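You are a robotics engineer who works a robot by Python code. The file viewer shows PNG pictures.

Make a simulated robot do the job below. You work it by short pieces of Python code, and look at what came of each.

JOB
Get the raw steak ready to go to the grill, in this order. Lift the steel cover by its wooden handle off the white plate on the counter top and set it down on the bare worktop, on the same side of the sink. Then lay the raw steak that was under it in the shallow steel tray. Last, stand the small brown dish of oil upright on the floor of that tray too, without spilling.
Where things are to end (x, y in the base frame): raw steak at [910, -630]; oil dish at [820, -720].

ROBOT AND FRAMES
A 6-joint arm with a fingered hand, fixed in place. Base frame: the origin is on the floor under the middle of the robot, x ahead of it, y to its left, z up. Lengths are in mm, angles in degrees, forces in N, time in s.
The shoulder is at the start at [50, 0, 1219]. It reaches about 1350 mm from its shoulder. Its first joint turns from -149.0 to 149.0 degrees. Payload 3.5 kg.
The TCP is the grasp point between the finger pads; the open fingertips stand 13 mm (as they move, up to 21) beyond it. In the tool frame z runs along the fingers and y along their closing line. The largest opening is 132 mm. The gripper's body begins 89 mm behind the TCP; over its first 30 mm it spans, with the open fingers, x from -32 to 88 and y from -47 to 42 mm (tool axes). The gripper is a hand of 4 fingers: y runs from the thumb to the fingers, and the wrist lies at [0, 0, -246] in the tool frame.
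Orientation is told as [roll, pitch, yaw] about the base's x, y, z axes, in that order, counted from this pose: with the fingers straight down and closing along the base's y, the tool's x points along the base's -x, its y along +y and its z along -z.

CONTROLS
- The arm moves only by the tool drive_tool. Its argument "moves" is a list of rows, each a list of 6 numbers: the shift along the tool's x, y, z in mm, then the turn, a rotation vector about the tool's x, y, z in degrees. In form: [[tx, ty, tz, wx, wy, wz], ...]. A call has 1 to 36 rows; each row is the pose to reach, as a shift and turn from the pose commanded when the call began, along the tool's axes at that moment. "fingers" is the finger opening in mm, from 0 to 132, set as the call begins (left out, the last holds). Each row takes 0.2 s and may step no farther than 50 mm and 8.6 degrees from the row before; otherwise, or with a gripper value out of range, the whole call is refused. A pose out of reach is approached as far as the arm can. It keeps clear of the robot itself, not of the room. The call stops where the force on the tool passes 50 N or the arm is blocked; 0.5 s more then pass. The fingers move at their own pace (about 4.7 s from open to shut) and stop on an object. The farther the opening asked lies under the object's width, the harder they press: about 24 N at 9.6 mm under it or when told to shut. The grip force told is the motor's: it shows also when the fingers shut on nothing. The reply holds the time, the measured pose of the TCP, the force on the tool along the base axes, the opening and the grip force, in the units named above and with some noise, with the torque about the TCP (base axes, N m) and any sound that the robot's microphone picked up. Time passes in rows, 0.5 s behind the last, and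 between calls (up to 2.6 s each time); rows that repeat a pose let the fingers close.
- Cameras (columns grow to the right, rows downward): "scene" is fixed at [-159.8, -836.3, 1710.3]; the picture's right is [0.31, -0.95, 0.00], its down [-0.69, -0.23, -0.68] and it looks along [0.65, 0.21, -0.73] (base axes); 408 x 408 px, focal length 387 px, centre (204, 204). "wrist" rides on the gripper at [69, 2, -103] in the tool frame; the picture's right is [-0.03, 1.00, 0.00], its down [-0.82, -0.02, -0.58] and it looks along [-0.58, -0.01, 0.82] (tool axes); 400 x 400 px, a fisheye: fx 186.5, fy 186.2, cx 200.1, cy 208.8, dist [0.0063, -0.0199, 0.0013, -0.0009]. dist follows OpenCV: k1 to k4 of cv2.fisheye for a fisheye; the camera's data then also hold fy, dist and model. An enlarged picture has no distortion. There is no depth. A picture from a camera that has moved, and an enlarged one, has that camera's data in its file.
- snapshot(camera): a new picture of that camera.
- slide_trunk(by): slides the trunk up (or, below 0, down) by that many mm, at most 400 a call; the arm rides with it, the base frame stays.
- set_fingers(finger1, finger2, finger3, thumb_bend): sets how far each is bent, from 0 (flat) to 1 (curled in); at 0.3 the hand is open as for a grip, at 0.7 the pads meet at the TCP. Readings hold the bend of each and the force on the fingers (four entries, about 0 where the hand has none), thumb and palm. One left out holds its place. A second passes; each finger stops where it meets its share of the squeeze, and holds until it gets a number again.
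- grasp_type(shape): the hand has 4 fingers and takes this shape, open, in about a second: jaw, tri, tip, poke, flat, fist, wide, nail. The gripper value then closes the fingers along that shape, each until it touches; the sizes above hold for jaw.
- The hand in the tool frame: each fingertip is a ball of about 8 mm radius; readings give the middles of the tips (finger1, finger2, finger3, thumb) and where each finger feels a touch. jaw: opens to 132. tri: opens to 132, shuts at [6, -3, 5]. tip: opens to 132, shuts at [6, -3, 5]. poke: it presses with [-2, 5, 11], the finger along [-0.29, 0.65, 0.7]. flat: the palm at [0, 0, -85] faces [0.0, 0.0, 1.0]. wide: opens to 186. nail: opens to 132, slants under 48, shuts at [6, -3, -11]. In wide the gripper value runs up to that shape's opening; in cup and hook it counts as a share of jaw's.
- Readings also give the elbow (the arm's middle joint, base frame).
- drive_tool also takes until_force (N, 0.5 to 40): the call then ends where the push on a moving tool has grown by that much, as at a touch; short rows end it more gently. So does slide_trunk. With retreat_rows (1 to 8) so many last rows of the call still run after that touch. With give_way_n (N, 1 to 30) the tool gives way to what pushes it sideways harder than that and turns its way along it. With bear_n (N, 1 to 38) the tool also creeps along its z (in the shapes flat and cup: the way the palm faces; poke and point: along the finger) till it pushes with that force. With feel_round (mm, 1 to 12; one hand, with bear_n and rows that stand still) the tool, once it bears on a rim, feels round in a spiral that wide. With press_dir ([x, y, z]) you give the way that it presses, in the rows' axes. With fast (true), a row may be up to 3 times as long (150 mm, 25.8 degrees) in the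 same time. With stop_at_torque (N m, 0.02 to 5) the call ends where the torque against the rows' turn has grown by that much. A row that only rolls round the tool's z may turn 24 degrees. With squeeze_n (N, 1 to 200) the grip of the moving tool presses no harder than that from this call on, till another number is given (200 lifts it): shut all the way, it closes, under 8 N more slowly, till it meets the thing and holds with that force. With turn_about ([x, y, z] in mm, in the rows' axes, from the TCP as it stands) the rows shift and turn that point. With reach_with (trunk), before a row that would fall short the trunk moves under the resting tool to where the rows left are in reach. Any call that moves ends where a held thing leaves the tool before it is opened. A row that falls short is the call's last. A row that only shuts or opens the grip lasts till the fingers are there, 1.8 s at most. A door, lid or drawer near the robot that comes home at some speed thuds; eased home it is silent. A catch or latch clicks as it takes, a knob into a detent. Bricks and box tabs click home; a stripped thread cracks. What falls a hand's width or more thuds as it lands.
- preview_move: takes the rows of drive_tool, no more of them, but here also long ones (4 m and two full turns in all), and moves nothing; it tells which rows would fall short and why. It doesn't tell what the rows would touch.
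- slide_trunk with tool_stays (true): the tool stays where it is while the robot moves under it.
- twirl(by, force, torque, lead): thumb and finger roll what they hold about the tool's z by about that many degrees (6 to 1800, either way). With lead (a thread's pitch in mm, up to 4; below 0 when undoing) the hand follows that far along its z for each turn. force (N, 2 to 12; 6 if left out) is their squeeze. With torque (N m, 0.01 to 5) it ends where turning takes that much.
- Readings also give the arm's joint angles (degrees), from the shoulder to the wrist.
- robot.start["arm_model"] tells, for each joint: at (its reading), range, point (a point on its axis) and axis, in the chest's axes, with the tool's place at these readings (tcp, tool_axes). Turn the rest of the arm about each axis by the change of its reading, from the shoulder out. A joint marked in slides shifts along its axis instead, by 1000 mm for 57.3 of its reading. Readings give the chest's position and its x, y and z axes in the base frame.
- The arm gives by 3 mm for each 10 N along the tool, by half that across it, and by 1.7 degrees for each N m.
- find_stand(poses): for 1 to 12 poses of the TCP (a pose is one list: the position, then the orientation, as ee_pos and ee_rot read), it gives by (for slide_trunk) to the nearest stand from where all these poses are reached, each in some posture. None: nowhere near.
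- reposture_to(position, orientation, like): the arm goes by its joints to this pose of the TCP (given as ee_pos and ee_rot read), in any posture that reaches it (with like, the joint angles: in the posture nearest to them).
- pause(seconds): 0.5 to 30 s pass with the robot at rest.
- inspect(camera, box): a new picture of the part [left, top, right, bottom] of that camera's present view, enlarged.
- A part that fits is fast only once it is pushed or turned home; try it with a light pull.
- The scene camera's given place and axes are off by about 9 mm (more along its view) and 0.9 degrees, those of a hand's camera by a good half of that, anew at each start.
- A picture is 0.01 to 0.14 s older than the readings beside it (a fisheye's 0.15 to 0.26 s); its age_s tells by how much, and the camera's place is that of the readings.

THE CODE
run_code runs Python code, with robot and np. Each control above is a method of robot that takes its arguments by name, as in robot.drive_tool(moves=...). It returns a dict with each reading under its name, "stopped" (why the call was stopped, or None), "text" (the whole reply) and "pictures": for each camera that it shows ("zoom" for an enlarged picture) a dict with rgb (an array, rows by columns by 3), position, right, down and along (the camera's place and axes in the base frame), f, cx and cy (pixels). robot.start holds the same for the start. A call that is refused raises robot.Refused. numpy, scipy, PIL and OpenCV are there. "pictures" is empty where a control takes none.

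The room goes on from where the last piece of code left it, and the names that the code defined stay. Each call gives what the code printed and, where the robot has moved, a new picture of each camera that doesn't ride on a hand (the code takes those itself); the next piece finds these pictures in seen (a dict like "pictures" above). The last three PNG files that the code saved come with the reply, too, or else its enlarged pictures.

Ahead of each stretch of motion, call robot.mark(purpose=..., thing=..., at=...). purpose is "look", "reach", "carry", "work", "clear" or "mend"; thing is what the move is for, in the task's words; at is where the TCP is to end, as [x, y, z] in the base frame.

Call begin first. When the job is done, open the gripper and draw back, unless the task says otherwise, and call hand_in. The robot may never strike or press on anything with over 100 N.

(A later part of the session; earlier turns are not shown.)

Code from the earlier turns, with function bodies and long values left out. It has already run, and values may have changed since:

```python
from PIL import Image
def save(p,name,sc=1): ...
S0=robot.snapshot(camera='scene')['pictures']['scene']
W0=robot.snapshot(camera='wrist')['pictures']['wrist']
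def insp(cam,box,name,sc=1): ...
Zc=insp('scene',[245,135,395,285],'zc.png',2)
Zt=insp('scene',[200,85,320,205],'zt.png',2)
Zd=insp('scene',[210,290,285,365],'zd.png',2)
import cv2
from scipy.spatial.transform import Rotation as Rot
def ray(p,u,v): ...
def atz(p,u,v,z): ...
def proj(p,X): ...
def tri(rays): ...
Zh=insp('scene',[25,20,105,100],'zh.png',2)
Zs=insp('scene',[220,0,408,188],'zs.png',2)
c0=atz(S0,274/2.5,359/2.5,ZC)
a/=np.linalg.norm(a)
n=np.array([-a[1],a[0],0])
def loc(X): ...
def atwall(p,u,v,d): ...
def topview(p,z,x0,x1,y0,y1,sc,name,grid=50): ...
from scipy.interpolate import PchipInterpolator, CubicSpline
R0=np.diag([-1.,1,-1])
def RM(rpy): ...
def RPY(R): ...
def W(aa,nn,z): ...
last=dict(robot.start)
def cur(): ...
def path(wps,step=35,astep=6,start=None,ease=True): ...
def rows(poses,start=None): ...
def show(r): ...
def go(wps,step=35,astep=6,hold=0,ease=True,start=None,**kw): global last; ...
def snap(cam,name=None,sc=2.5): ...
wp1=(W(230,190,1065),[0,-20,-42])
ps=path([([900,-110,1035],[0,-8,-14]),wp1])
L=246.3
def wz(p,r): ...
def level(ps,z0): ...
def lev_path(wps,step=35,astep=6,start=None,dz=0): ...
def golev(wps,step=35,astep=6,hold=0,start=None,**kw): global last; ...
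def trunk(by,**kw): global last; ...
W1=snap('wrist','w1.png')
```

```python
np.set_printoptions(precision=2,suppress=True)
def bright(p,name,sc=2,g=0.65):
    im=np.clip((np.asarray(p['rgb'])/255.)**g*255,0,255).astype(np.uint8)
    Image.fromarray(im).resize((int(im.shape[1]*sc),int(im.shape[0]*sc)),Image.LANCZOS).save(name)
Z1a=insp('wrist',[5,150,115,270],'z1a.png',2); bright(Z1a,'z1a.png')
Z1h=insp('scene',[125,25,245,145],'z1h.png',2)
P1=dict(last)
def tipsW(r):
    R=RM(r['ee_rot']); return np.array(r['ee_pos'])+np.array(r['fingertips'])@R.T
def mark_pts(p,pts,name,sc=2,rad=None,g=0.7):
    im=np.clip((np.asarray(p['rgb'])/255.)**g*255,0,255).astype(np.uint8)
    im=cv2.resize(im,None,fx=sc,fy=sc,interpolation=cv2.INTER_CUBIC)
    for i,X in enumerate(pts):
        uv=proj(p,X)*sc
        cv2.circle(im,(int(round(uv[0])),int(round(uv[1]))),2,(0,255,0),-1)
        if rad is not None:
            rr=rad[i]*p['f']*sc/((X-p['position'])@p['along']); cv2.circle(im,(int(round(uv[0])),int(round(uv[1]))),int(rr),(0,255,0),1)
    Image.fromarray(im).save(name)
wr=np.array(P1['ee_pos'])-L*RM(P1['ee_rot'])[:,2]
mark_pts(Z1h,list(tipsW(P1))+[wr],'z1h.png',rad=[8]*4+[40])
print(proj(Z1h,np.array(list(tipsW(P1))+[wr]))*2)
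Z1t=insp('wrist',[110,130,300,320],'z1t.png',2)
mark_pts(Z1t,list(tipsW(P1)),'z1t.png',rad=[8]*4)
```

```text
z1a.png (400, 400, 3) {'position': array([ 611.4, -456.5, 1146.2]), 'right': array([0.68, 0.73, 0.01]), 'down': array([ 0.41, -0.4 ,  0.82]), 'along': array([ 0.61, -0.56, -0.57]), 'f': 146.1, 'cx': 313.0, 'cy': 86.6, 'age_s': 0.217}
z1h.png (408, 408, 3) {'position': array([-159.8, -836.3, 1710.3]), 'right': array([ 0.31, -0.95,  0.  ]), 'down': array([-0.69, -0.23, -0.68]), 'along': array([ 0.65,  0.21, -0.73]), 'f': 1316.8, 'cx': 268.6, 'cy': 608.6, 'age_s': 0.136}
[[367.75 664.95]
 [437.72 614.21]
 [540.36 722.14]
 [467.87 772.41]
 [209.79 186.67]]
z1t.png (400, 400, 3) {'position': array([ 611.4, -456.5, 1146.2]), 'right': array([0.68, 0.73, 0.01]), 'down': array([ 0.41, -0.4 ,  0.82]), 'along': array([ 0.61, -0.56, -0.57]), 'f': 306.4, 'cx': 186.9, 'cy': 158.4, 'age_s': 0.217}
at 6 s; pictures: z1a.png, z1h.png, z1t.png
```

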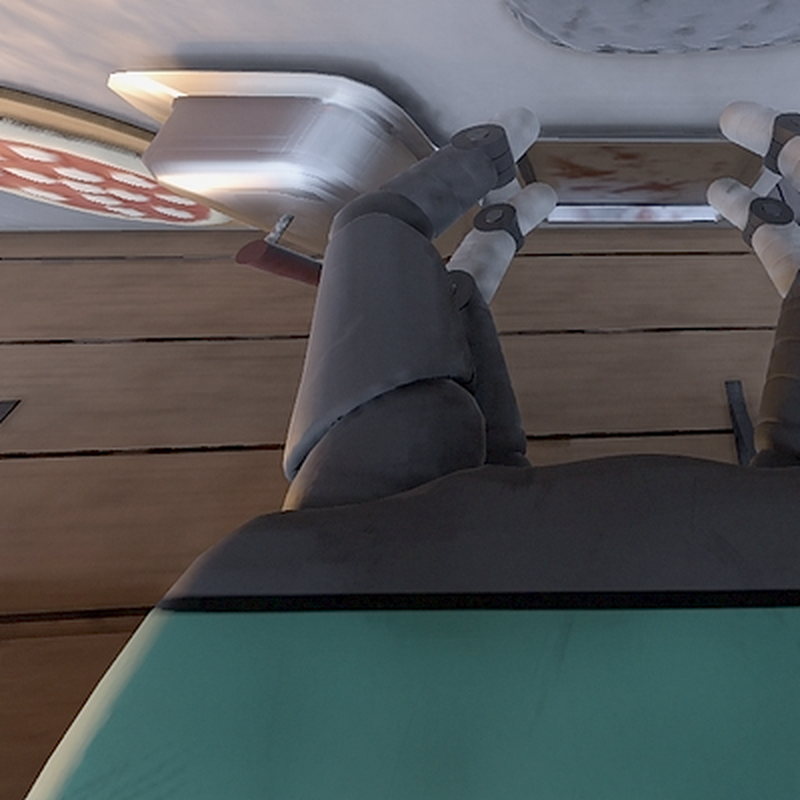

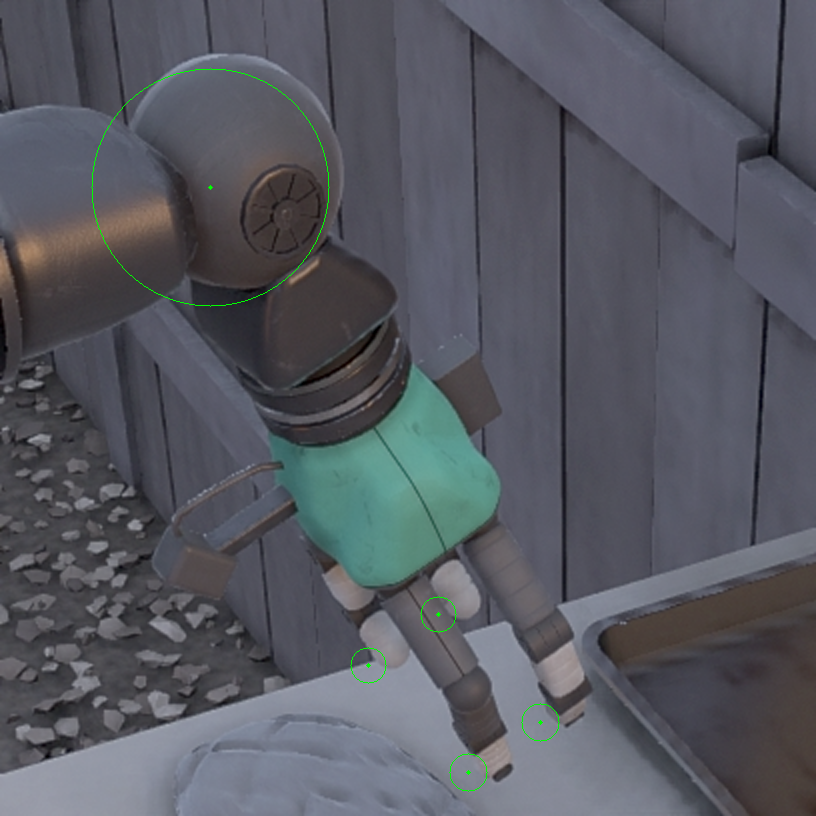

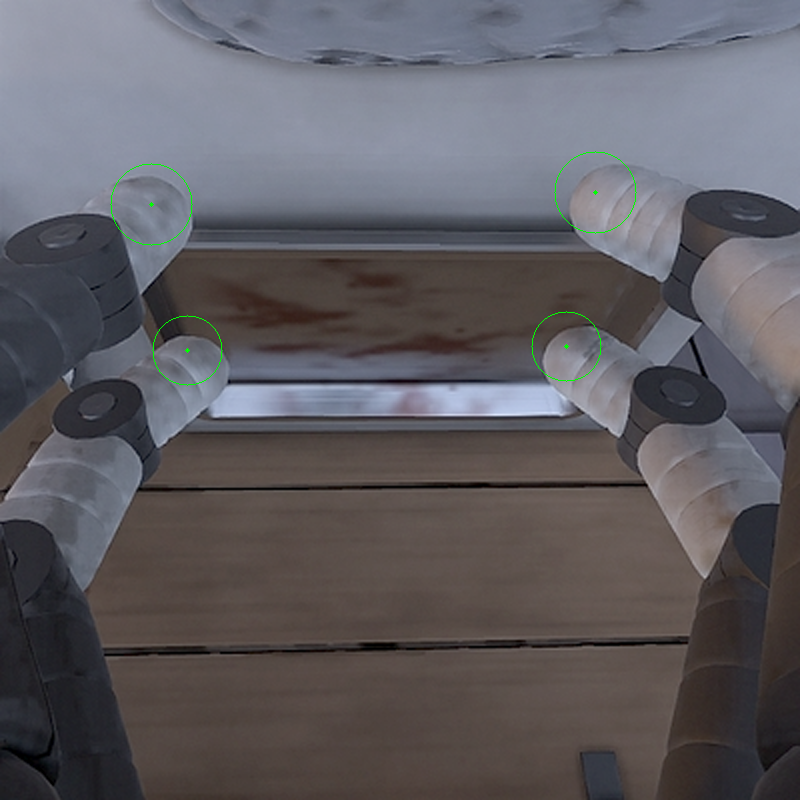

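```python
from scipy.optimize import least_squares
def iswrist(p): return abs(p['position'][2]-1710.3)>1
CAL=np.zeros(12)
def corr(p,x=None):
    x=CAL if x is None else x
    e=x[6:12] if iswrist(p) else x[:6]
    M=np.stack([p['right'],p['down'],p['along']],1)
    M2=M@Rot.from_rotvec(e[3:],degrees=True).as_matrix()
    q=dict(p); q['position']=np.array(p['position'])+M@e[:3]; q['right'],q['down'],q['along']=M2.T
    return q
T0=tipsW(robot.start);T1=tipsW(P1)
known=[]
def K(p,sc,uv,X,s): known.append((p,np.array(uv)/sc,np.array(X),s/sc))
for uv,X in zip([(236,583),(292,533),(635,590),(584,640)],T0): K(Zh,2,uv,X,5)
for uv,X in zip([(393,650),(463,602),(565,708),(493,760),(235,171)],list(T1)+[wr]): K(Z1h,2,uv,X,4)
for uv,X in zip([(608,208),(575,358),(196,366),(155,216)],T1): K(Z1t,2,uv,X,6)
for uv,X in zip([(772,443),(738,548),(277,558),(240,457)],T0): K(W0,2.5,uv,X,5)
ties={}
def T(name,p,sc,uv,s=2): ties.setdefault(name,[]).append((p,np.array(uv)/sc,s/sc))
zfix={}
for i,(w,s_) in enumerate([((731,263),(63,545)),((588,138),(134,679)),((715,277),(97,538)),((503,196),(246,641)),((438,143),(273,712)),((648,80),(27,727)),((580,25),(45,815))]):
    T(f'f{i}',W0,2.5,w,3);T(f'f{i}',S0,2.5,s_,3);zfix[f'f{i}']=0
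T('post1',Zc,2,(335,301),3);T('post1',Z1a,2,(287,218),3)
T('end1',Zc,2,(337,245),3);T('end1',Z1a,2,(250,251),3)
T('br1',Zs,2,(288,180),3);T('br1',Z1t,2,(598,752),3)
def BA():
    global CAL,PT
    names=list(ties)
    X0=np.array([tri([ray(corr(p),*uv) for p,uv,s in ties[k]])[0] for k in names])
    sig=np.array([6,6,10,.6,.6,.6,3,3,5,.35,.35,.35])
    def res(x):
        r=[x[:12]/sig]
        for p,uv,X,s in known: r.append((proj(corr(p,x),X)-uv)/s)
        for i,k in enumerate(names):
            X=x[12+3*i:15+3*i]
            for p,uv,s in ties[k]: r.append((proj(corr(p,x),X)-uv)/s)
            if k in zfix: r.append([(X[2]-zfix[k])/3])
        return np.concatenate(r)
    o=least_squares(res,np.r_[CAL,X0.ravel()],loss='soft_l1')
    CAL=o.x[:12];PT={k:o.x[12+3*i:15+3*i] for i,k in enumerate(names)}
    print('CAL',CAL,'rms',np.sqrt(np.mean(o.fun**2)),'max',np.abs(o.fun).max())
    for k in names:
        if k not in zfix: print(k,PT[k],loc(PT[k]),[np.round((proj(corr(p),PT[k])-uv)/s,1).tolist() for p,uv,s in ties[k]])
BA()
print(atz(corr(Zc),545/2,163/2,PT['end1'][2]),atz(corr(Zc),510/2,231/2,PT['post1'][2]))
```

```text
CAL [-2.13  2.94 -1.07 -0.14 -0.49  0.28 -1.57 -3.06  1.92 -0.2  -0.12  0.14] rms 0.4134945677990884 max 1.1020904856967206
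post1 [ 573.8  -859.72 1015.81] [ 548.14  348.73 1015.81] [[0.2, -0.3], [-0.2, -0.9]]
end1 [ 568.86 -854.11 1053.55] [ 547.65  341.28 1053.55] [[-0.1, 0.1], [0.1, 0.2]]
br1 [1088.66 -698.2  1153.22] [  70.3   599.42 1153.22] [[-0.1, -0.3], [-0.2, -0.1]]
[ 654.29 -938.89 1053.55] [ 645.96 -932.65 1015.81]
at 6 s; pictures: none, as the robot has not moved
```

```python
robot.mark(purpose='reach',thing='steel cover',at=[614,-899,1048])
golev([([625,-740],[0,-28,-44]),([614.4,-899.3],[0,-30,-44.8])],step=40,fingers=54)
W2=snap('wrist','w2.png'); P2=dict(last)
Z2=insp('wrist',[120,40,280,200],'z2.png',2); bright(Z2,'z2.png')
Z2h=insp('scene',[270,95,380,205],'z2h.png',2); bright(Z2h,'z2h.png')
```

```text
12 every row is in reach
clock: 8.4
ee_pos: [612.7, -896.6, 1090.9]
ee_rot: [0.2, -29.7, -45.2]
wrist_force: [0.1, 0.6, 0.4]
ft_torque: [-0.05, -0.01, 0.02]
opening: 53.7
finger_force: 0.1
shape: jaw
bend: [0.54, 0.54, 0.54, 0.54]
finger forces: [0.0, 0.0, 0.0, 0.0, 0.0, 0.0]
fingertips: [[18.0, 35.2, 4.5], [-18.5, 35.0, 5.7], [-17.7, -35.5, 5.1], [17.3, -34.9, 5.1]]
joint angles: [59.6, 0.0, 11.8, 14.6, 8.2, -61.4, -106.5]
elbow: [475.5, -723.3, 1305.0]
joints allow a turn about the tool's z of: [0.0, 0.0]
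trunk travel left (down, up): [-969.0, 1.0]
chest position: [0.5, 0.0, 1304.0]
chest axes: [[1.0, 0.0, 0.0], [0.0, 1.0, -0.0001], [0.0, 0.0001, 1.0]]
z2.png (400, 400, 3) {'position': array([ 535.8, -817.5, 1147.1]), 'right': array([0.72, 0.69, 0.02]), 'down': array([ 0.28, -0.32,  0.91]), 'along': array([ 0.63, -0.65, -0.42]), 'f': 282.3, 'cx': 200.1, 'cy': 413.2, 'age_s': 0.21}
z2h.png (408, 408, 3) {'position': array([-159.8, -836.3, 1710.3]), 'right': array([ 0.31, -0.95,  0.  ]), 'down': array([-0.69, -0.23, -0.68]), 'along': array([ 0.65,  0.21, -0.73]), 'f': 1436.5, 'cx': -244.8, 'cy': 404.3, 'age_s': 0.129}
at 8 s; pictures: scene, w2.png, z2.png, z2h.png
```

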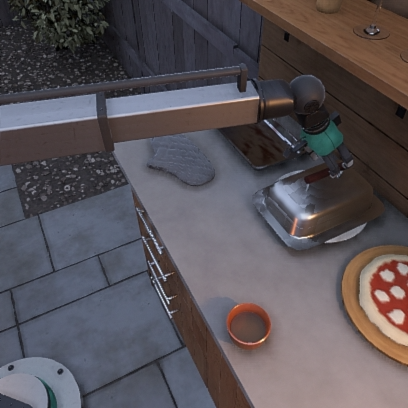

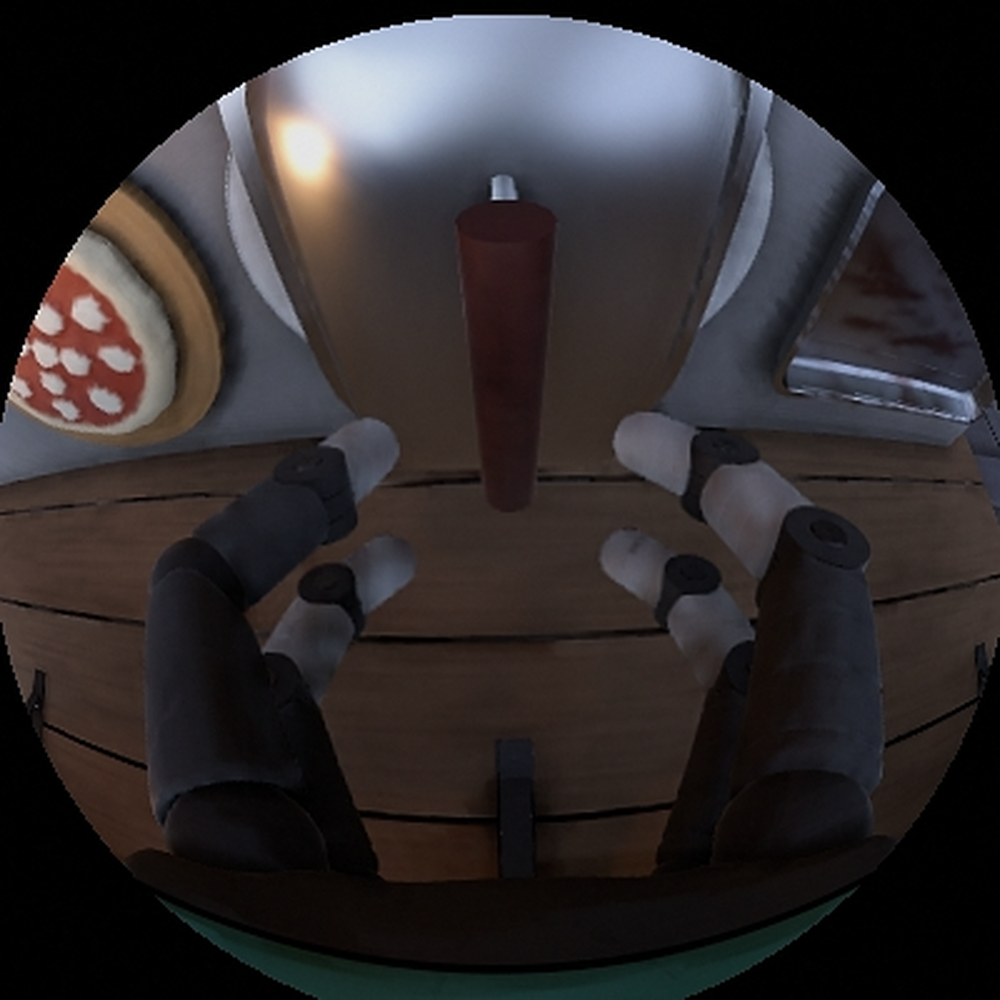

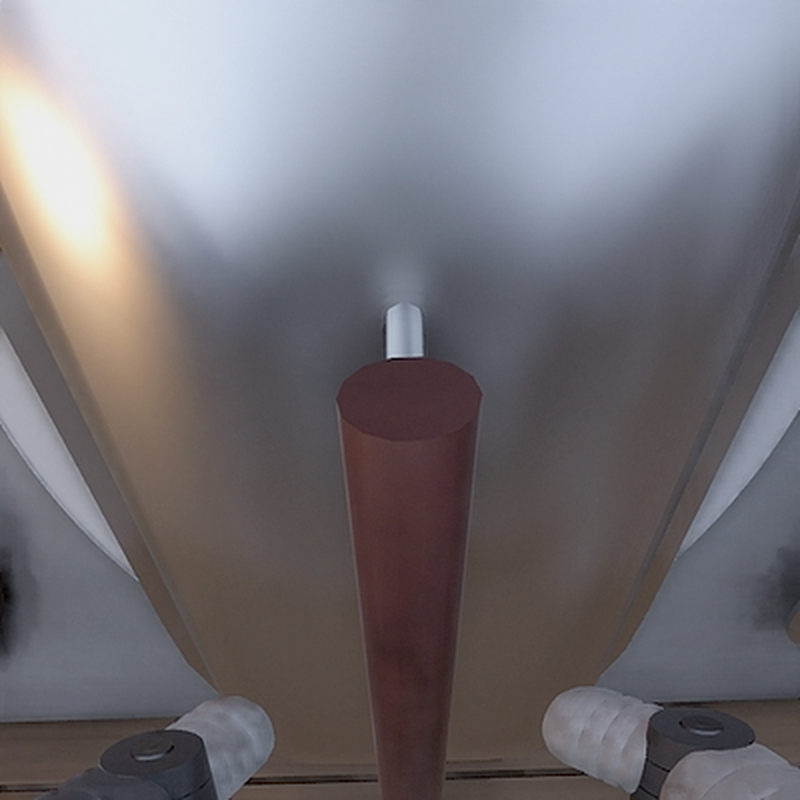

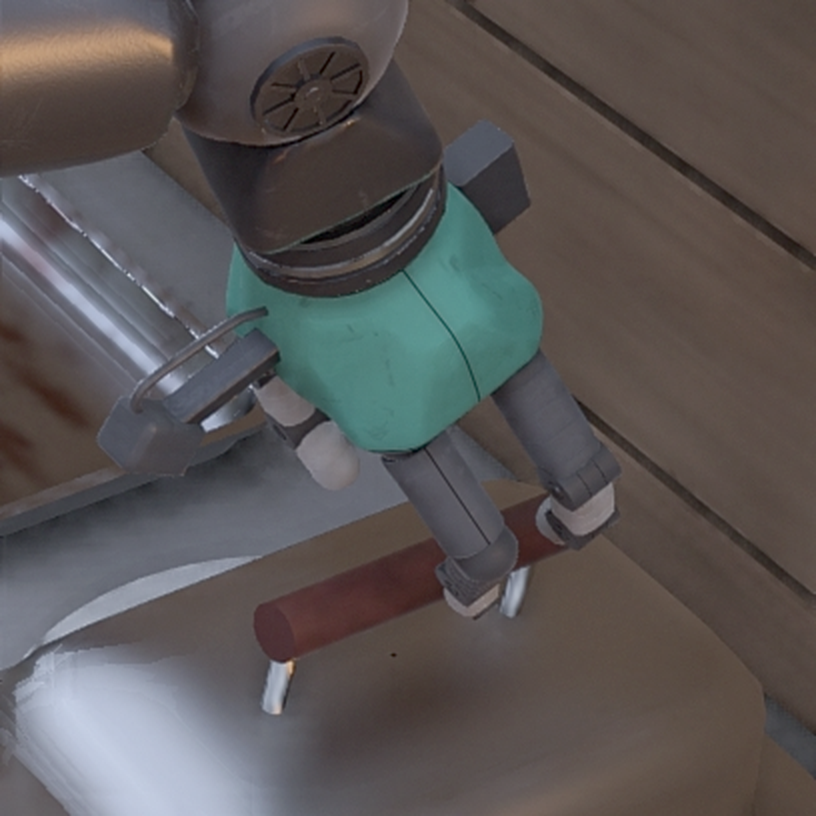

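```python
T2=tipsW(P2)
for uv,X in zip([(640,438),(624,553),(392,559),(374,444)],T2): K(W2,2.5,uv,X,4)
K(Z2h,2,(337,468),T2[0],4);K(Z2h,2,(559,518),T2[2],5);K(Z2h,2,(467,586),T2[3],6)
T('post1',Z2,2,(404,318),4);T('end1',Z2,2,(409,399),2);T('end1',Z2h,2,(274,631),2);T('post1',Z2h,2,(272,707),3)
T('br2',Zs,2,(778,507),3);T('br2',W2,2.5,(514,741),2)
T('end2top',W2,2.5,(510,513),2);T('end2top',Zc,2,(551,148),3)
T('cback',W2,2.5,(950,445),4);T('cback',Zt,2,(450,75),3)
T('plr',Z2,2,(680,552),4);T('pll',Z2,2,(137,580),4);T('pll',Zc,2,(661,478),3); del ties['plr']
BA()
cS=corr(S0);cZc=corr(Zc);cZd=corr(Zd);cZt=corr(Zt)
print('bar dia',np.linalg.norm(atz(corr(Z2),337/2,401/2,PT['end1'][2])-atz(corr(Z2),482/2,398/2,PT['end1'][2])))
topview(corr(W1),915,400,1150,-1000,-200,1.2,'t1.png',50)
topview(cS,915,400,1150,-1000,-200,1.2,'t2.png',50)
topview(cS,932,150,900,-1200,-400,1.2,'t3.png',50)
```

```text
CAL [-1.87  1.83 -0.65 -0.2  -0.53  0.36 -2.5  -2.49  2.94 -0.11  0.15  0.13] rms 0.5366747319516268 max 1.8080344980242913
post1 [ 575.64 -858.69 1013.14] [ 546.11  349.31 1013.14] [[-0.3, -0.2], [0.2, -1.6], [-0.6, 0.4], [-0.6, -0.2]]
end1 [ 571.04 -853.55 1051.47] [ 545.72  342.42 1051.47] [[-0.1, -0.1], [0.5, -0.2], [-0.2, 0.0], [-0.2, -0.2]]
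br1 [1089.11 -697.71 1152.55] [  69.64  599.4  1152.55] [[-0.3, -0.5], [-0.3, -0.3]]
br2 [  751.37 -1034.88  1154.14] [ 546.87  598.16 1154.14] [[-0.1, -0.3], [-0.2, -0.2]]
end2top [ 656.06 -938.95 1060.83] [ 546.19  462.93 1060.83] [[-0.0, -0.0], [0.0, -0.0]]
cback [1142.33 -647.15  913.07] [ -3.74 601.41 913.07] [[-0.1, 0.1], [-0.0, 0.0]]
pll [  577.77 -1024.56   941.68] [662.11 467.9  941.68] [[0.0, 0.3], [-0.2, 0.2]]
bar dia 21.37011091635081
at 8 s; pictures: t1.png, t2.png, t3.png
```

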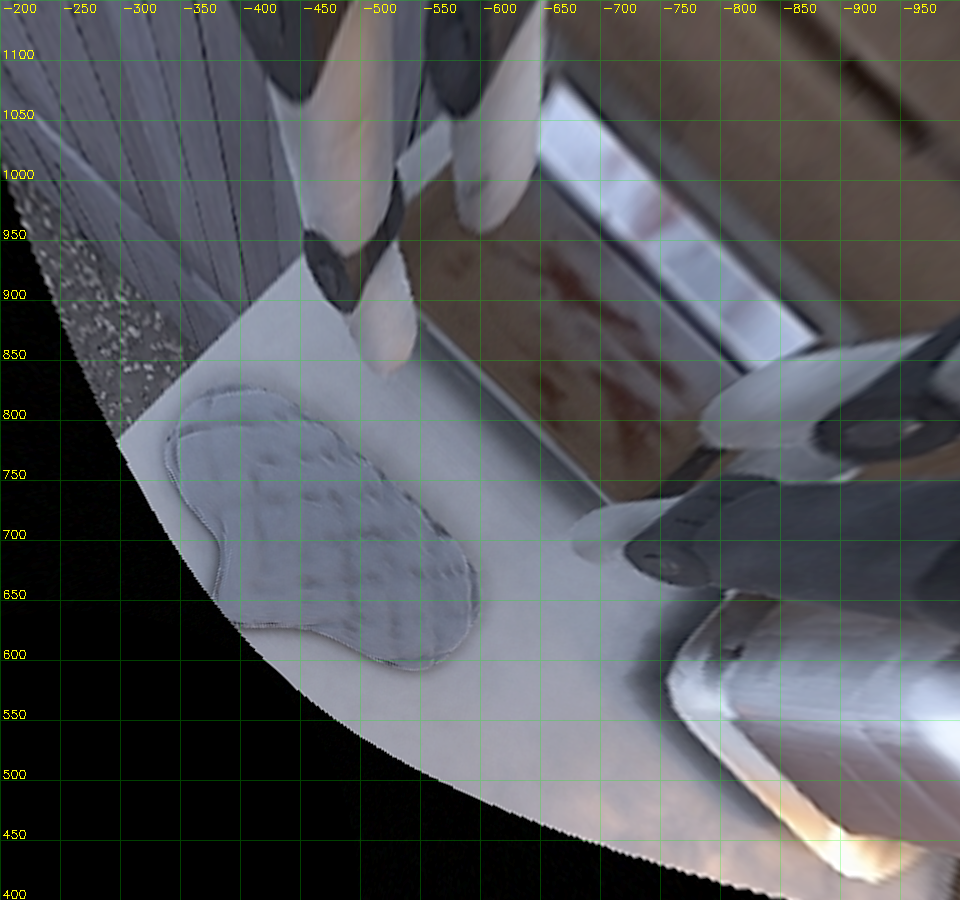

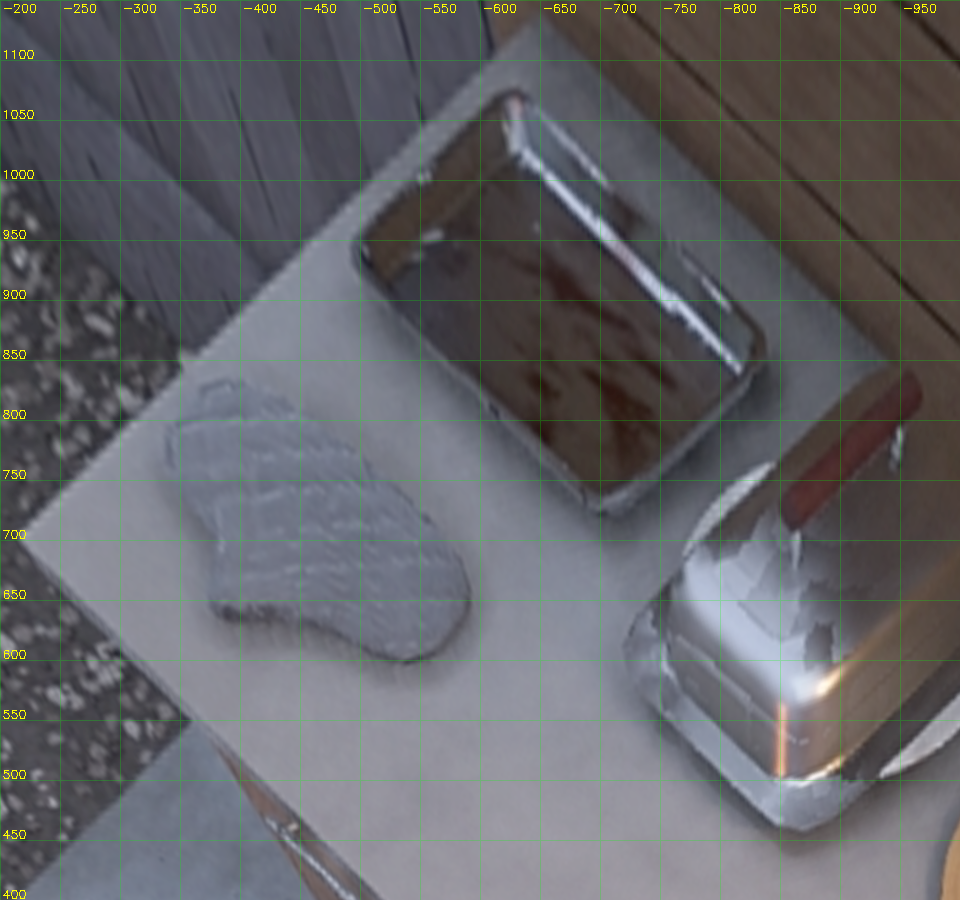

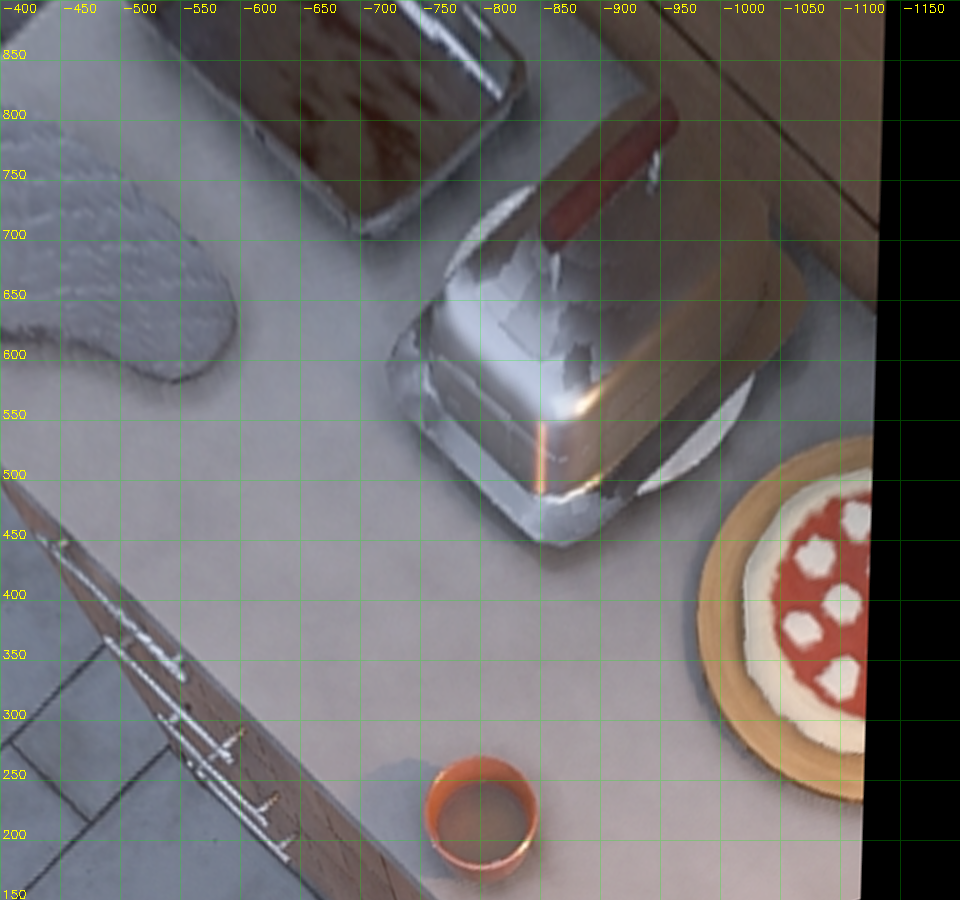

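```python
print('front edge',loc(atz(cS,274/2.5,359/2.5,914)),loc(atz(cS,640/2.5,1019/2.5,914)),loc(atz(cZd,0/2,397/2,914)),loc(atz(cZd,233/2,815/2,914)))
print('flange');
for uv in [(40,330),(39,360),(120,470),(240,610),(288,628),(335,622),(435,583),(661,478),(740,437),(761,407),(755,375),(700,320),(72,298),(135,272)]: print(loc(atz(cZc,uv[0]/2,uv[1]/2,941)))
def fitc(P):
    P=np.array(P)[:,:2];A=np.c_[2*P,np.ones(len(P))];s=np.linalg.lstsq(A,(P**2).sum(1),rcond=None)[0];return s[:2],np.sqrt(s[2]+s[0]**2+s[1]**2)
for z in (935,940):
    c,r=fitc([atz(cZc,u/2,v/2,z) for u,v in [(440,583),(520,577),(590,551),(640,512),(661,480),(160,258),(200,224),(260,198),(320,190)]]);print('plate',z,c,r,loc(np.r_[c,z]))
rim=[(180,350),(210,245),(290,172),(400,140),(520,170),(620,255),(663,380),(630,500),(540,575),(430,594),(310,560),(220,470)]
for z in (950,955,960,965,970):
    c,r=fitc([atz(cZd,u/2,v/2,z) for u,v in rim]);print('dish rim',z,c,r,loc(np.r_[c,z]))
c,r=fitc([atz(cZd,u/2,v/2,916) for u,v in [(225,540),(260,587),(330,633),(420,651),(500,633),(560,590)]]);print('dish base',c,r)
print('mitt',[loc(atz(corr(W1),u/2.5,v/2.5,922)).round() for u,v in [(317,220),(325,185),(350,160),(322,265),(350,305),(420,335)]])
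print('pizza',[loc(atz(cS,u/2.5,v/2.5,928)).round() for u,v in [(855,700),(880,650),(930,620),(865,790),(910,850)]])
print('tray',[loc(atz(cZt,u/2,v/2,942)).round() for u,v in [(72,235),(365,128),(410,135),(725,425),(715,460),(385,575)]], loc(np.array([910,-630,0])),loc(np.array([820,-720,0])))
```

```text
front edge [ -1.31 -13.42 914.  ] [897.63 -12.2  914.  ] [715.11 -14.43 914.  ] [807.68 -13.97 914.  ]
flange
[442.02 260.48 941.  ]
[459.65 248.93 941.  ]
[539.11 244.89 941.  ]
[633.51 247.01 941.  ]
[651.58 260.15 941.  ]
[658.57 280.76 941.  ]
[661.81 334.38 941.  ]
[661.64 469.06 941.  ]
[659.51 520.9  941.  ]
[649.65 544.13 941.  ]
[632.38 557.21 941.  ]
[591.08 560.6  941.  ]
[430.07 287.23 941.  ]
[429.03 326.59 941.  ]
plate 935 [ 618.89 -896.53] 134.947247253301 [542.39 406.65 935.  ]
plate 940 [ 613.85 -896.13] 134.0760887337666 [545.66 402.8  940.  ]
dish rim 950 [ 214.24 -801.32] 45.88692185702792 [760.56  52.82 950.  ]
dish rim 955 [ 211.77 -801.54] 45.584846412495715 [762.47  51.22 955.  ]
dish rim 960 [ 209.29 -801.76] 45.282770967976795 [764.38  49.62 960.  ]
dish rim 965 [ 206.81 -801.98] 44.98069552343519 [766.28  48.02 965.  ]
dish rim 970 [ 204.34 -802.2 ] 44.678620078912125 [768.19  46.43 970.  ]
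dish base [ 211.3 -800.5] 39.90131628765232
mitt [array([320., 159., 922.]), array([314., 141., 922.]), array([300., 130., 922.]), array([322., 185., 922.]), array([311., 210., 922.]), array([274., 232., 922.])]
pizza [array([761., 308., 928.]), array([728., 366., 928.]), array([723., 435., 928.]), array([835., 255., 928.]), array([893., 252., 928.])]
tray [array([ 70., 325., 942.]), array([ 57., 506., 942.]), array([ 73., 523., 942.]), array([343., 521., 942.]), array([361., 501., 942.]), array([357., 328., 942.])] [148.11 424.73   0.  ] [275.38 424.51   0.  ]
at 8 s; pictures: none, as the robot has not moved
```

```python
robot.mark(purpose='reach',thing='wooden handle of the steel cover',at=[613,-897,1045])
trunk(-46,until_force=8)
Z3=insp('wrist',[110,110,300,300],'z3.png',2); bright(Z3,'z3.png')
if last['stopped'] is None:
    last=robot.drive_tool(moves=[[0,0,0,0,0,0]],fingers=0); show(last)
Z4=insp('wrist',[110,110,300,300],'z4.png',2); bright(Z4,'z4.png')
Z4h=insp('scene',[285,130,365,210],'z4h.png',2); bright(Z4h,'z4h.png')
```

```text
clock: 11.7
ee_pos: [613.1, -897.3, 1044.4]
ee_rot: [0.1, -29.8, -45.2]
wrist_force: [0.2, -0.9, 0.6]
ft_torque: [0.0, 0.01, 0.01]
opening: 53.7
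finger_force: 0.1
shape: jaw
bend: [0.54, 0.54, 0.54, 0.54]
finger forces: [0.0, 0.0, 0.0, 0.0, 0.0, 0.0]
fingertips: [[18.0, 35.2, 4.5], [-18.5, 35.0, 5.7], [-17.7, -35.5, 5.1], [17.3, -34.9, 5.1]]
joint angles: [59.5, 0.0, 11.8, 14.5, 8.2, -61.3, -106.5]
elbow: [473.6, -724.2, 1258.3]
trunk travel left (down, up): [-923.0, 47.0]
chest position: [0.0, 0.9, 1258.4]
chest axes: [[1.0, 0.0, 0.0], [0.0, 1.0, 0.0], [0.0, 0.0, 1.0]]
z3.png (400, 400, 3) {'position': array([ 535.2, -817. , 1100.8]), 'right': array([0.72, 0.69, 0.02]), 'down': array([ 0.28, -0.31,  0.91]), 'along': array([ 0.63, -0.65, -0.42]), 'f': 316.5, 'cx': 187.0, 'cy': 209.8, 'age_s': 0.218}
clock: 14.9
ee_pos: [614.1, -897.1, 1045.0]
ee_rot: [-0.1, -30.2, -45.1]
wrist_force: [0.7, -0.2, -0.1]
mean force: [-0.07, 0.18, 0.04]
ft_torque: [-0.13, -0.16, 0.0]
opening: 7.7
finger_force: 23.8
shape: jaw
bend: [0.72, 0.65, 0.67, 0.69]
finger forces: [0.0, 22.7, 22.0, 0.0, 0.0, 0.0]
fingertips: [[19.1, 3.9, 3.8], [-18.0, 17.2, 4.2], [-17.2, -14.1, 3.7], [19.6, -5.9, 2.0]]
touch: [-, [-18.5, 12.0, 4.4], [-18.2, -9.7, 5.2], -]
joint angles: [59.6, 0.0, 11.8, 14.5, 8.4, -60.9, -106.6]
elbow: [476.0, -724.1, 1257.6]
joints allow a turn about the tool's z of: [270.0, -60.0]
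trunk travel left (down, up): [-923.0, 47.0]
chest position: [0.0, -0.1, 1257.8]
chest axes: [[1.0, 0.0, -0.0002], [0.0, 1.0, 0.0003], [0.0002, -0.0003, 1.0]]
z4.png (400, 400, 3) {'position': array([ 535.3, -817.2, 1098.9]), 'right': array([0.72, 0.69, 0.02]), 'down': array([ 0.28, -0.31,  0.91]), 'along': array([ 0.63, -0.65, -0.42]), 'f': 316.5, 'cx': 187.0, 'cy': 209.8, 'age_s': 0.211}
z4h.png (408, 408, 3) {'position': array([-159.8, -836.3, 1710.3]), 'right': array([ 0.31, -0.95,  0.  ]), 'down': array([-0.69, -0.23, -0.68]), 'along': array([ 0.65,  0.21, -0.73]), 'f': 1975.2, 'cx': -413.1, 'cy': 377.4, 'age_s': 0.13}
at 15 s; pictures: scene, z3.png, z4.png, z4h.png
```

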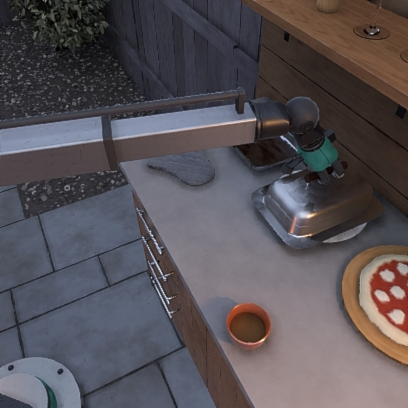

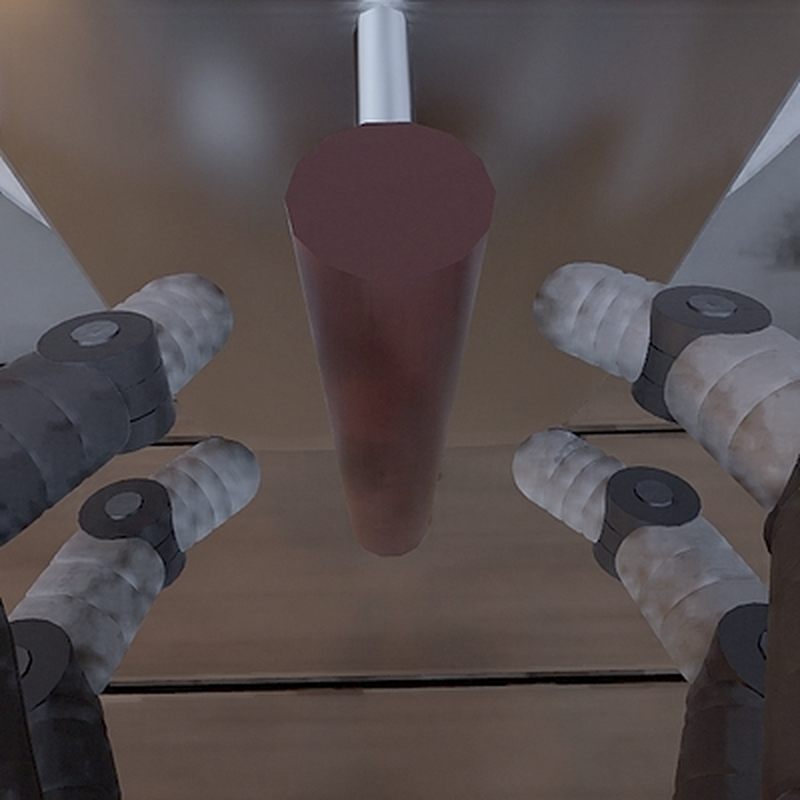

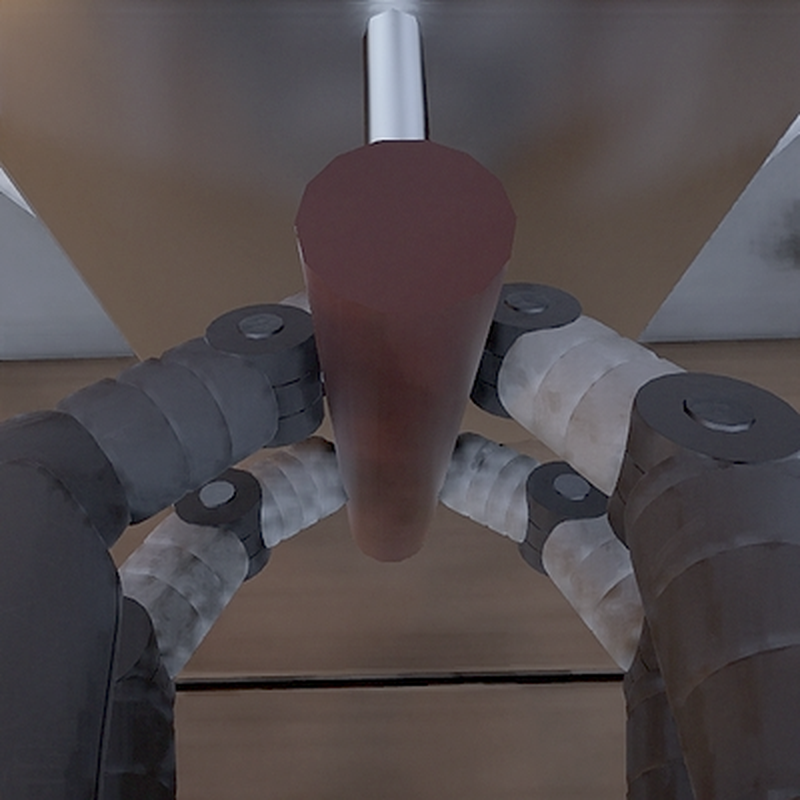

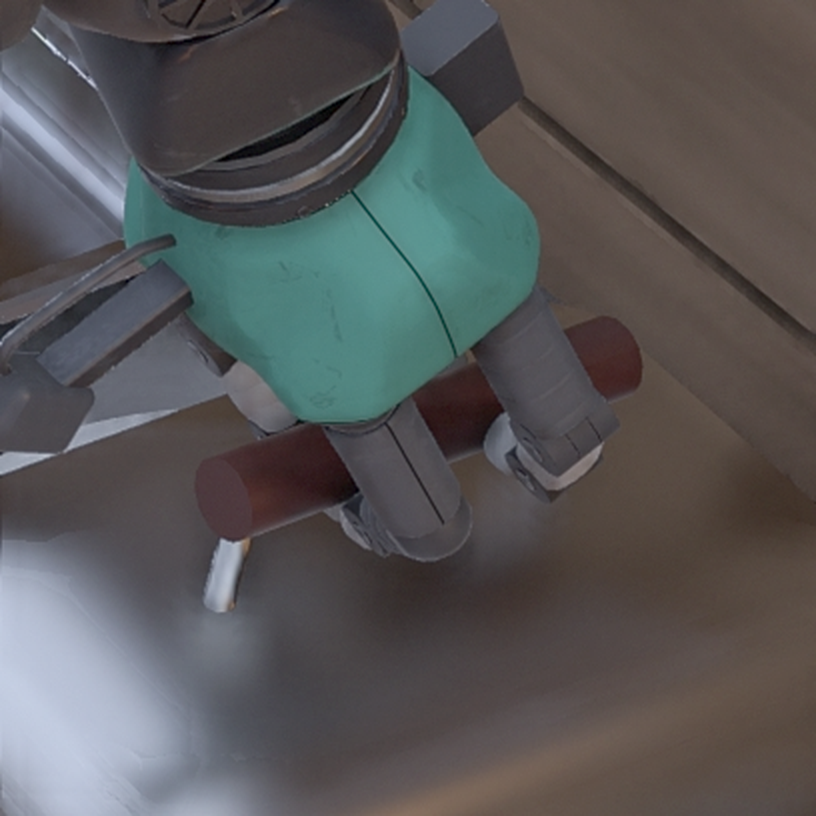

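```python
tgt=W(508,128,1018); print(tgt)
robot.mark(purpose='carry',thing='steel cover',at=[float(round(v)) for v in tgt])
trunk(46.5)
Z5=insp('wrist',[110,110,300,300],'z5.png',2); bright(Z5,'z5.png')
Z5c=insp('scene',[245,120,405,280],'z5c.png',2); bright(Z5c,'z5c.png')
```

```text
[ 445.77 -675.48 1018.  ]
clock: 16.1
ee_pos: [613.5, -897.0, 1090.4]
ee_rot: [0.1, -29.6, -45.2]
wrist_force: [0.7, -0.2, -5.4]
ft_torque: [-0.02, -0.03, 0.0]
opening: 7.8
finger_force: 24.2
shape: jaw
bend: [0.72, 0.65, 0.67, 0.69]
finger forces: [0.0, 21.8, 21.3, 0.0, 0.0, 0.1]
fingertips: [[19.1, 3.9, 3.8], [-18.0, 17.2, 4.2], [-17.2, -14.1, 3.7], [19.6, -5.9, 2.0]]
touch: [-, [-17.4, 12.1, 5.1], [-18.1, -10.1, 4.5], -]
joint angles: [59.6, 0.0, 11.8, 14.5, 8.2, -61.3, -106.5]
elbow: [472.7, -725.3, 1309.0]
trunk travel left (down, up): [-969.0, 1.0]
chest position: [-0.1, 0.1, 1306.4]
chest axes: [[1.0, 0.0, -0.0003], [0.0, 1.0, 0.0004], [0.0003, -0.0004, 1.0]]
z5.png (400, 400, 3) {'position': array([ 536.2, -816.9, 1147.6]), 'right': array([0.72, 0.69, 0.01]), 'down': array([ 0.28, -0.32,  0.91]), 'along': array([ 0.63, -0.65, -0.42]), 'f': 316.5, 'cx': 187.0, 'cy': 209.8, 'age_s': 0.239}
z5c.png (408, 408, 3) {'position': array([-159.8, -836.3, 1710.3]), 'right': array([ 0.31, -0.95,  0.  ]), 'down': array([-0.69, -0.23, -0.68]), 'along': array([ 0.65,  0.21, -0.73]), 'f': 987.6, 'cx': -104.5, 'cy': 214.2, 'age_s': 0.124}
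at 16 s; pictures: scene, z5.png, z5c.png
```

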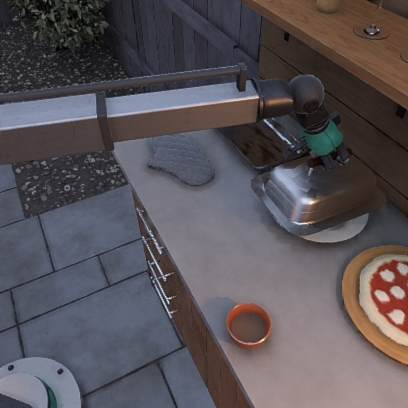

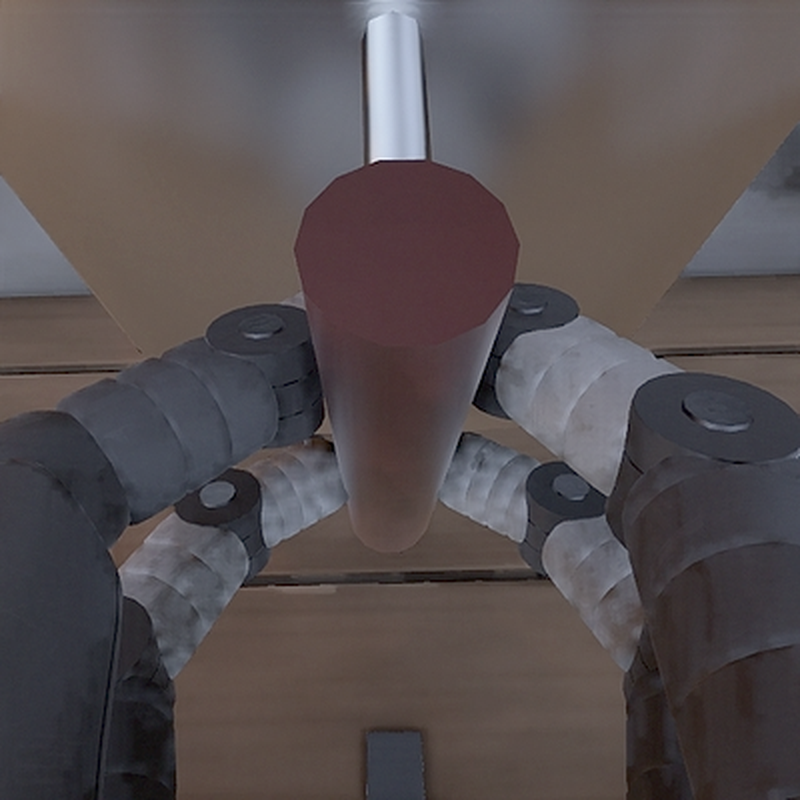

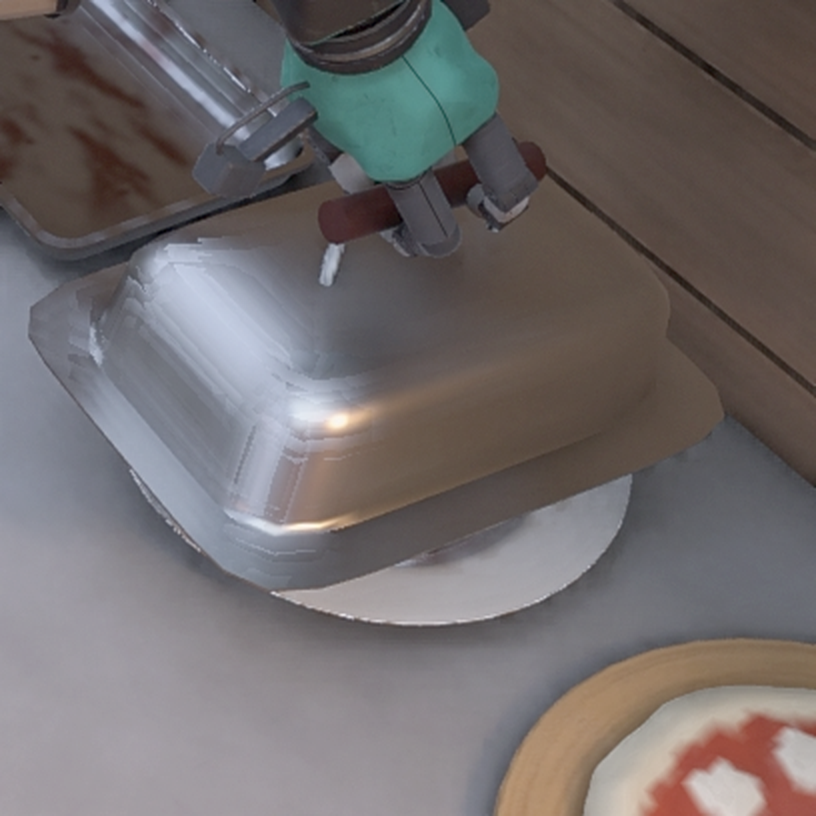

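```python
cZ5c=corr(Z5c)
e1,_=tri([ray(cZ5c,331/2,221/2),ray(corr(Z5),407/2,252/2)]);e2,_2=tri([ray(cZ5c,539/2,146/2),ray(corr(Z5),389/2,553/2)])
print(loc(e1),_,loc(e2),_2)
# pose of the cover from its points
uv0=[(40,330),(39,360),(240,610),(288,628),(335,622),(740,437),(761,407),(755,375)]
uv1=[(31,308),(29,337),(222,570),(268,589),(315,585),(706,437),(725,413),(719,383)]
CM=np.array([atz(cZc,u/2,v/2,941) for u,v in uv0]+[PT['end1'],PT['post1'],PT['end2top']]); HC=np.array([613.5,-896.2,1051.5]); CM0=CM-HC
uv1=np.array(uv1+[(331,221),(326,281),(539,146)])/2
def f(x):
    X=Rot.from_rotvec(x[3:],degrees=True).apply(CM0)+x[:3]
    return np.r_[(proj(cZ5c,X)-uv1).ravel(),(X[8]-e1)*0.5]
o=least_squares(f,np.r_[HC+[0,0,45],0,0,0]);print(o.x,np.abs(o.fun).max(),'about a',o.x[3:]@a,'about n',o.x[3:]@n)
print((Rot.from_rotvec(o.x[3:],degrees=True).apply(CM0)+o.x[:3])[:,2])
```

```text
[ 544.26  340.2  1105.27] [0.1, 0.1] [ 546.44  461.86 1105.22] [0.2, 0.2]
[ 613.7  -893.87 1100.58    2.52    3.04   -0.86] 1.3432926720545595 about a -3.927422335900825 about n -0.360140657665828
[ 999.37 1000.28 1001.59 1000.81  999.45  983.02  981.36  980.35 1104.67
 1065.96 1105.76]
at 16 s; pictures: none, as the robot has not moved
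```

```python
golev([(W(541,320,0)[:2],[0,-33,-55]),(W(524,200,0)[:2],[0,-33.2,-96]),(W(510,129,0)[:2],[0,-33.2,-135])],step=25,astep=5.5)
Z6=insp('wrist',[110,110,300,300],'z6.png',2); bright(Z6,'z6.png')
W6=snap('wrist','w6.png')
Z6c=insp('scene',[110,140,290,320],'z6c.png',2); bright(Z6c,'z6c.png')
```

```text
20 every row is in reach
clock: 20.5
ee_pos: [444.8, -677.1, 1100.6]
ee_rot: [0.4, -33.4, -135.1]
wrist_force: [-0.2, 0.1, -6.0]
ft_torque: [-0.02, 0.06, 0.02]
opening: 7.8
finger_force: 23.7
shape: jaw
bend: [0.72, 0.65, 0.67, 0.69]
finger forces: [0.1, 21.7, 21.3, 0.0, 0.0, 0.0]
fingertips: [[17.5, 2.1, 4.0], [-18.0, 17.2, 4.2], [-17.2, -14.1, 3.7], [19.6, -5.9, 2.0]]
touch: [-, [-18.3, 12.4, 4.4], [-18.3, -10.0, 4.9], -]
joint angles: [49.9, 0.0, 6.7, 9.2, -33.3, -86.9, -4.1]
elbow: [472.1, -505.2, 1307.4]
joints allow a turn about the tool's z of: [170.0, -160.0]
trunk travel left (down, up): [-969.0, 1.0]
chest position: [-0.2, 0.2, 1306.4]
chest axes: [[1.0, 0.0, -0.0003], [0.0, 1.0, 0.0003], [0.0003, -0.0003, 1.0]]
z6.png (400, 400, 3) {'position': array([ 525.6, -597.1, 1147.8]), 'right': array([ 0.69, -0.72,  0.02]), 'down': array([-0.28, -0.24,  0.93]), 'along': array([-0.67, -0.65, -0.36]), 'f': 316.5, 'cx': 187.0, 'cy': 209.8, 'age_s': 0.233}
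z6c.png (408, 408, 3) {'position': array([-159.8, -836.3, 1710.3]), 'right': array([ 0.31, -0.95,  0.  ]), 'down': array([-0.69, -0.23, -0.68]), 'along': array([ 0.65,  0.21, -0.73]), 'f': 877.8, 'cx': 213.1, 'cy': 145.1, 'age_s': 0.118}
at 20 s; pictures: scene, z6.png, w6.png, z6c.png
```

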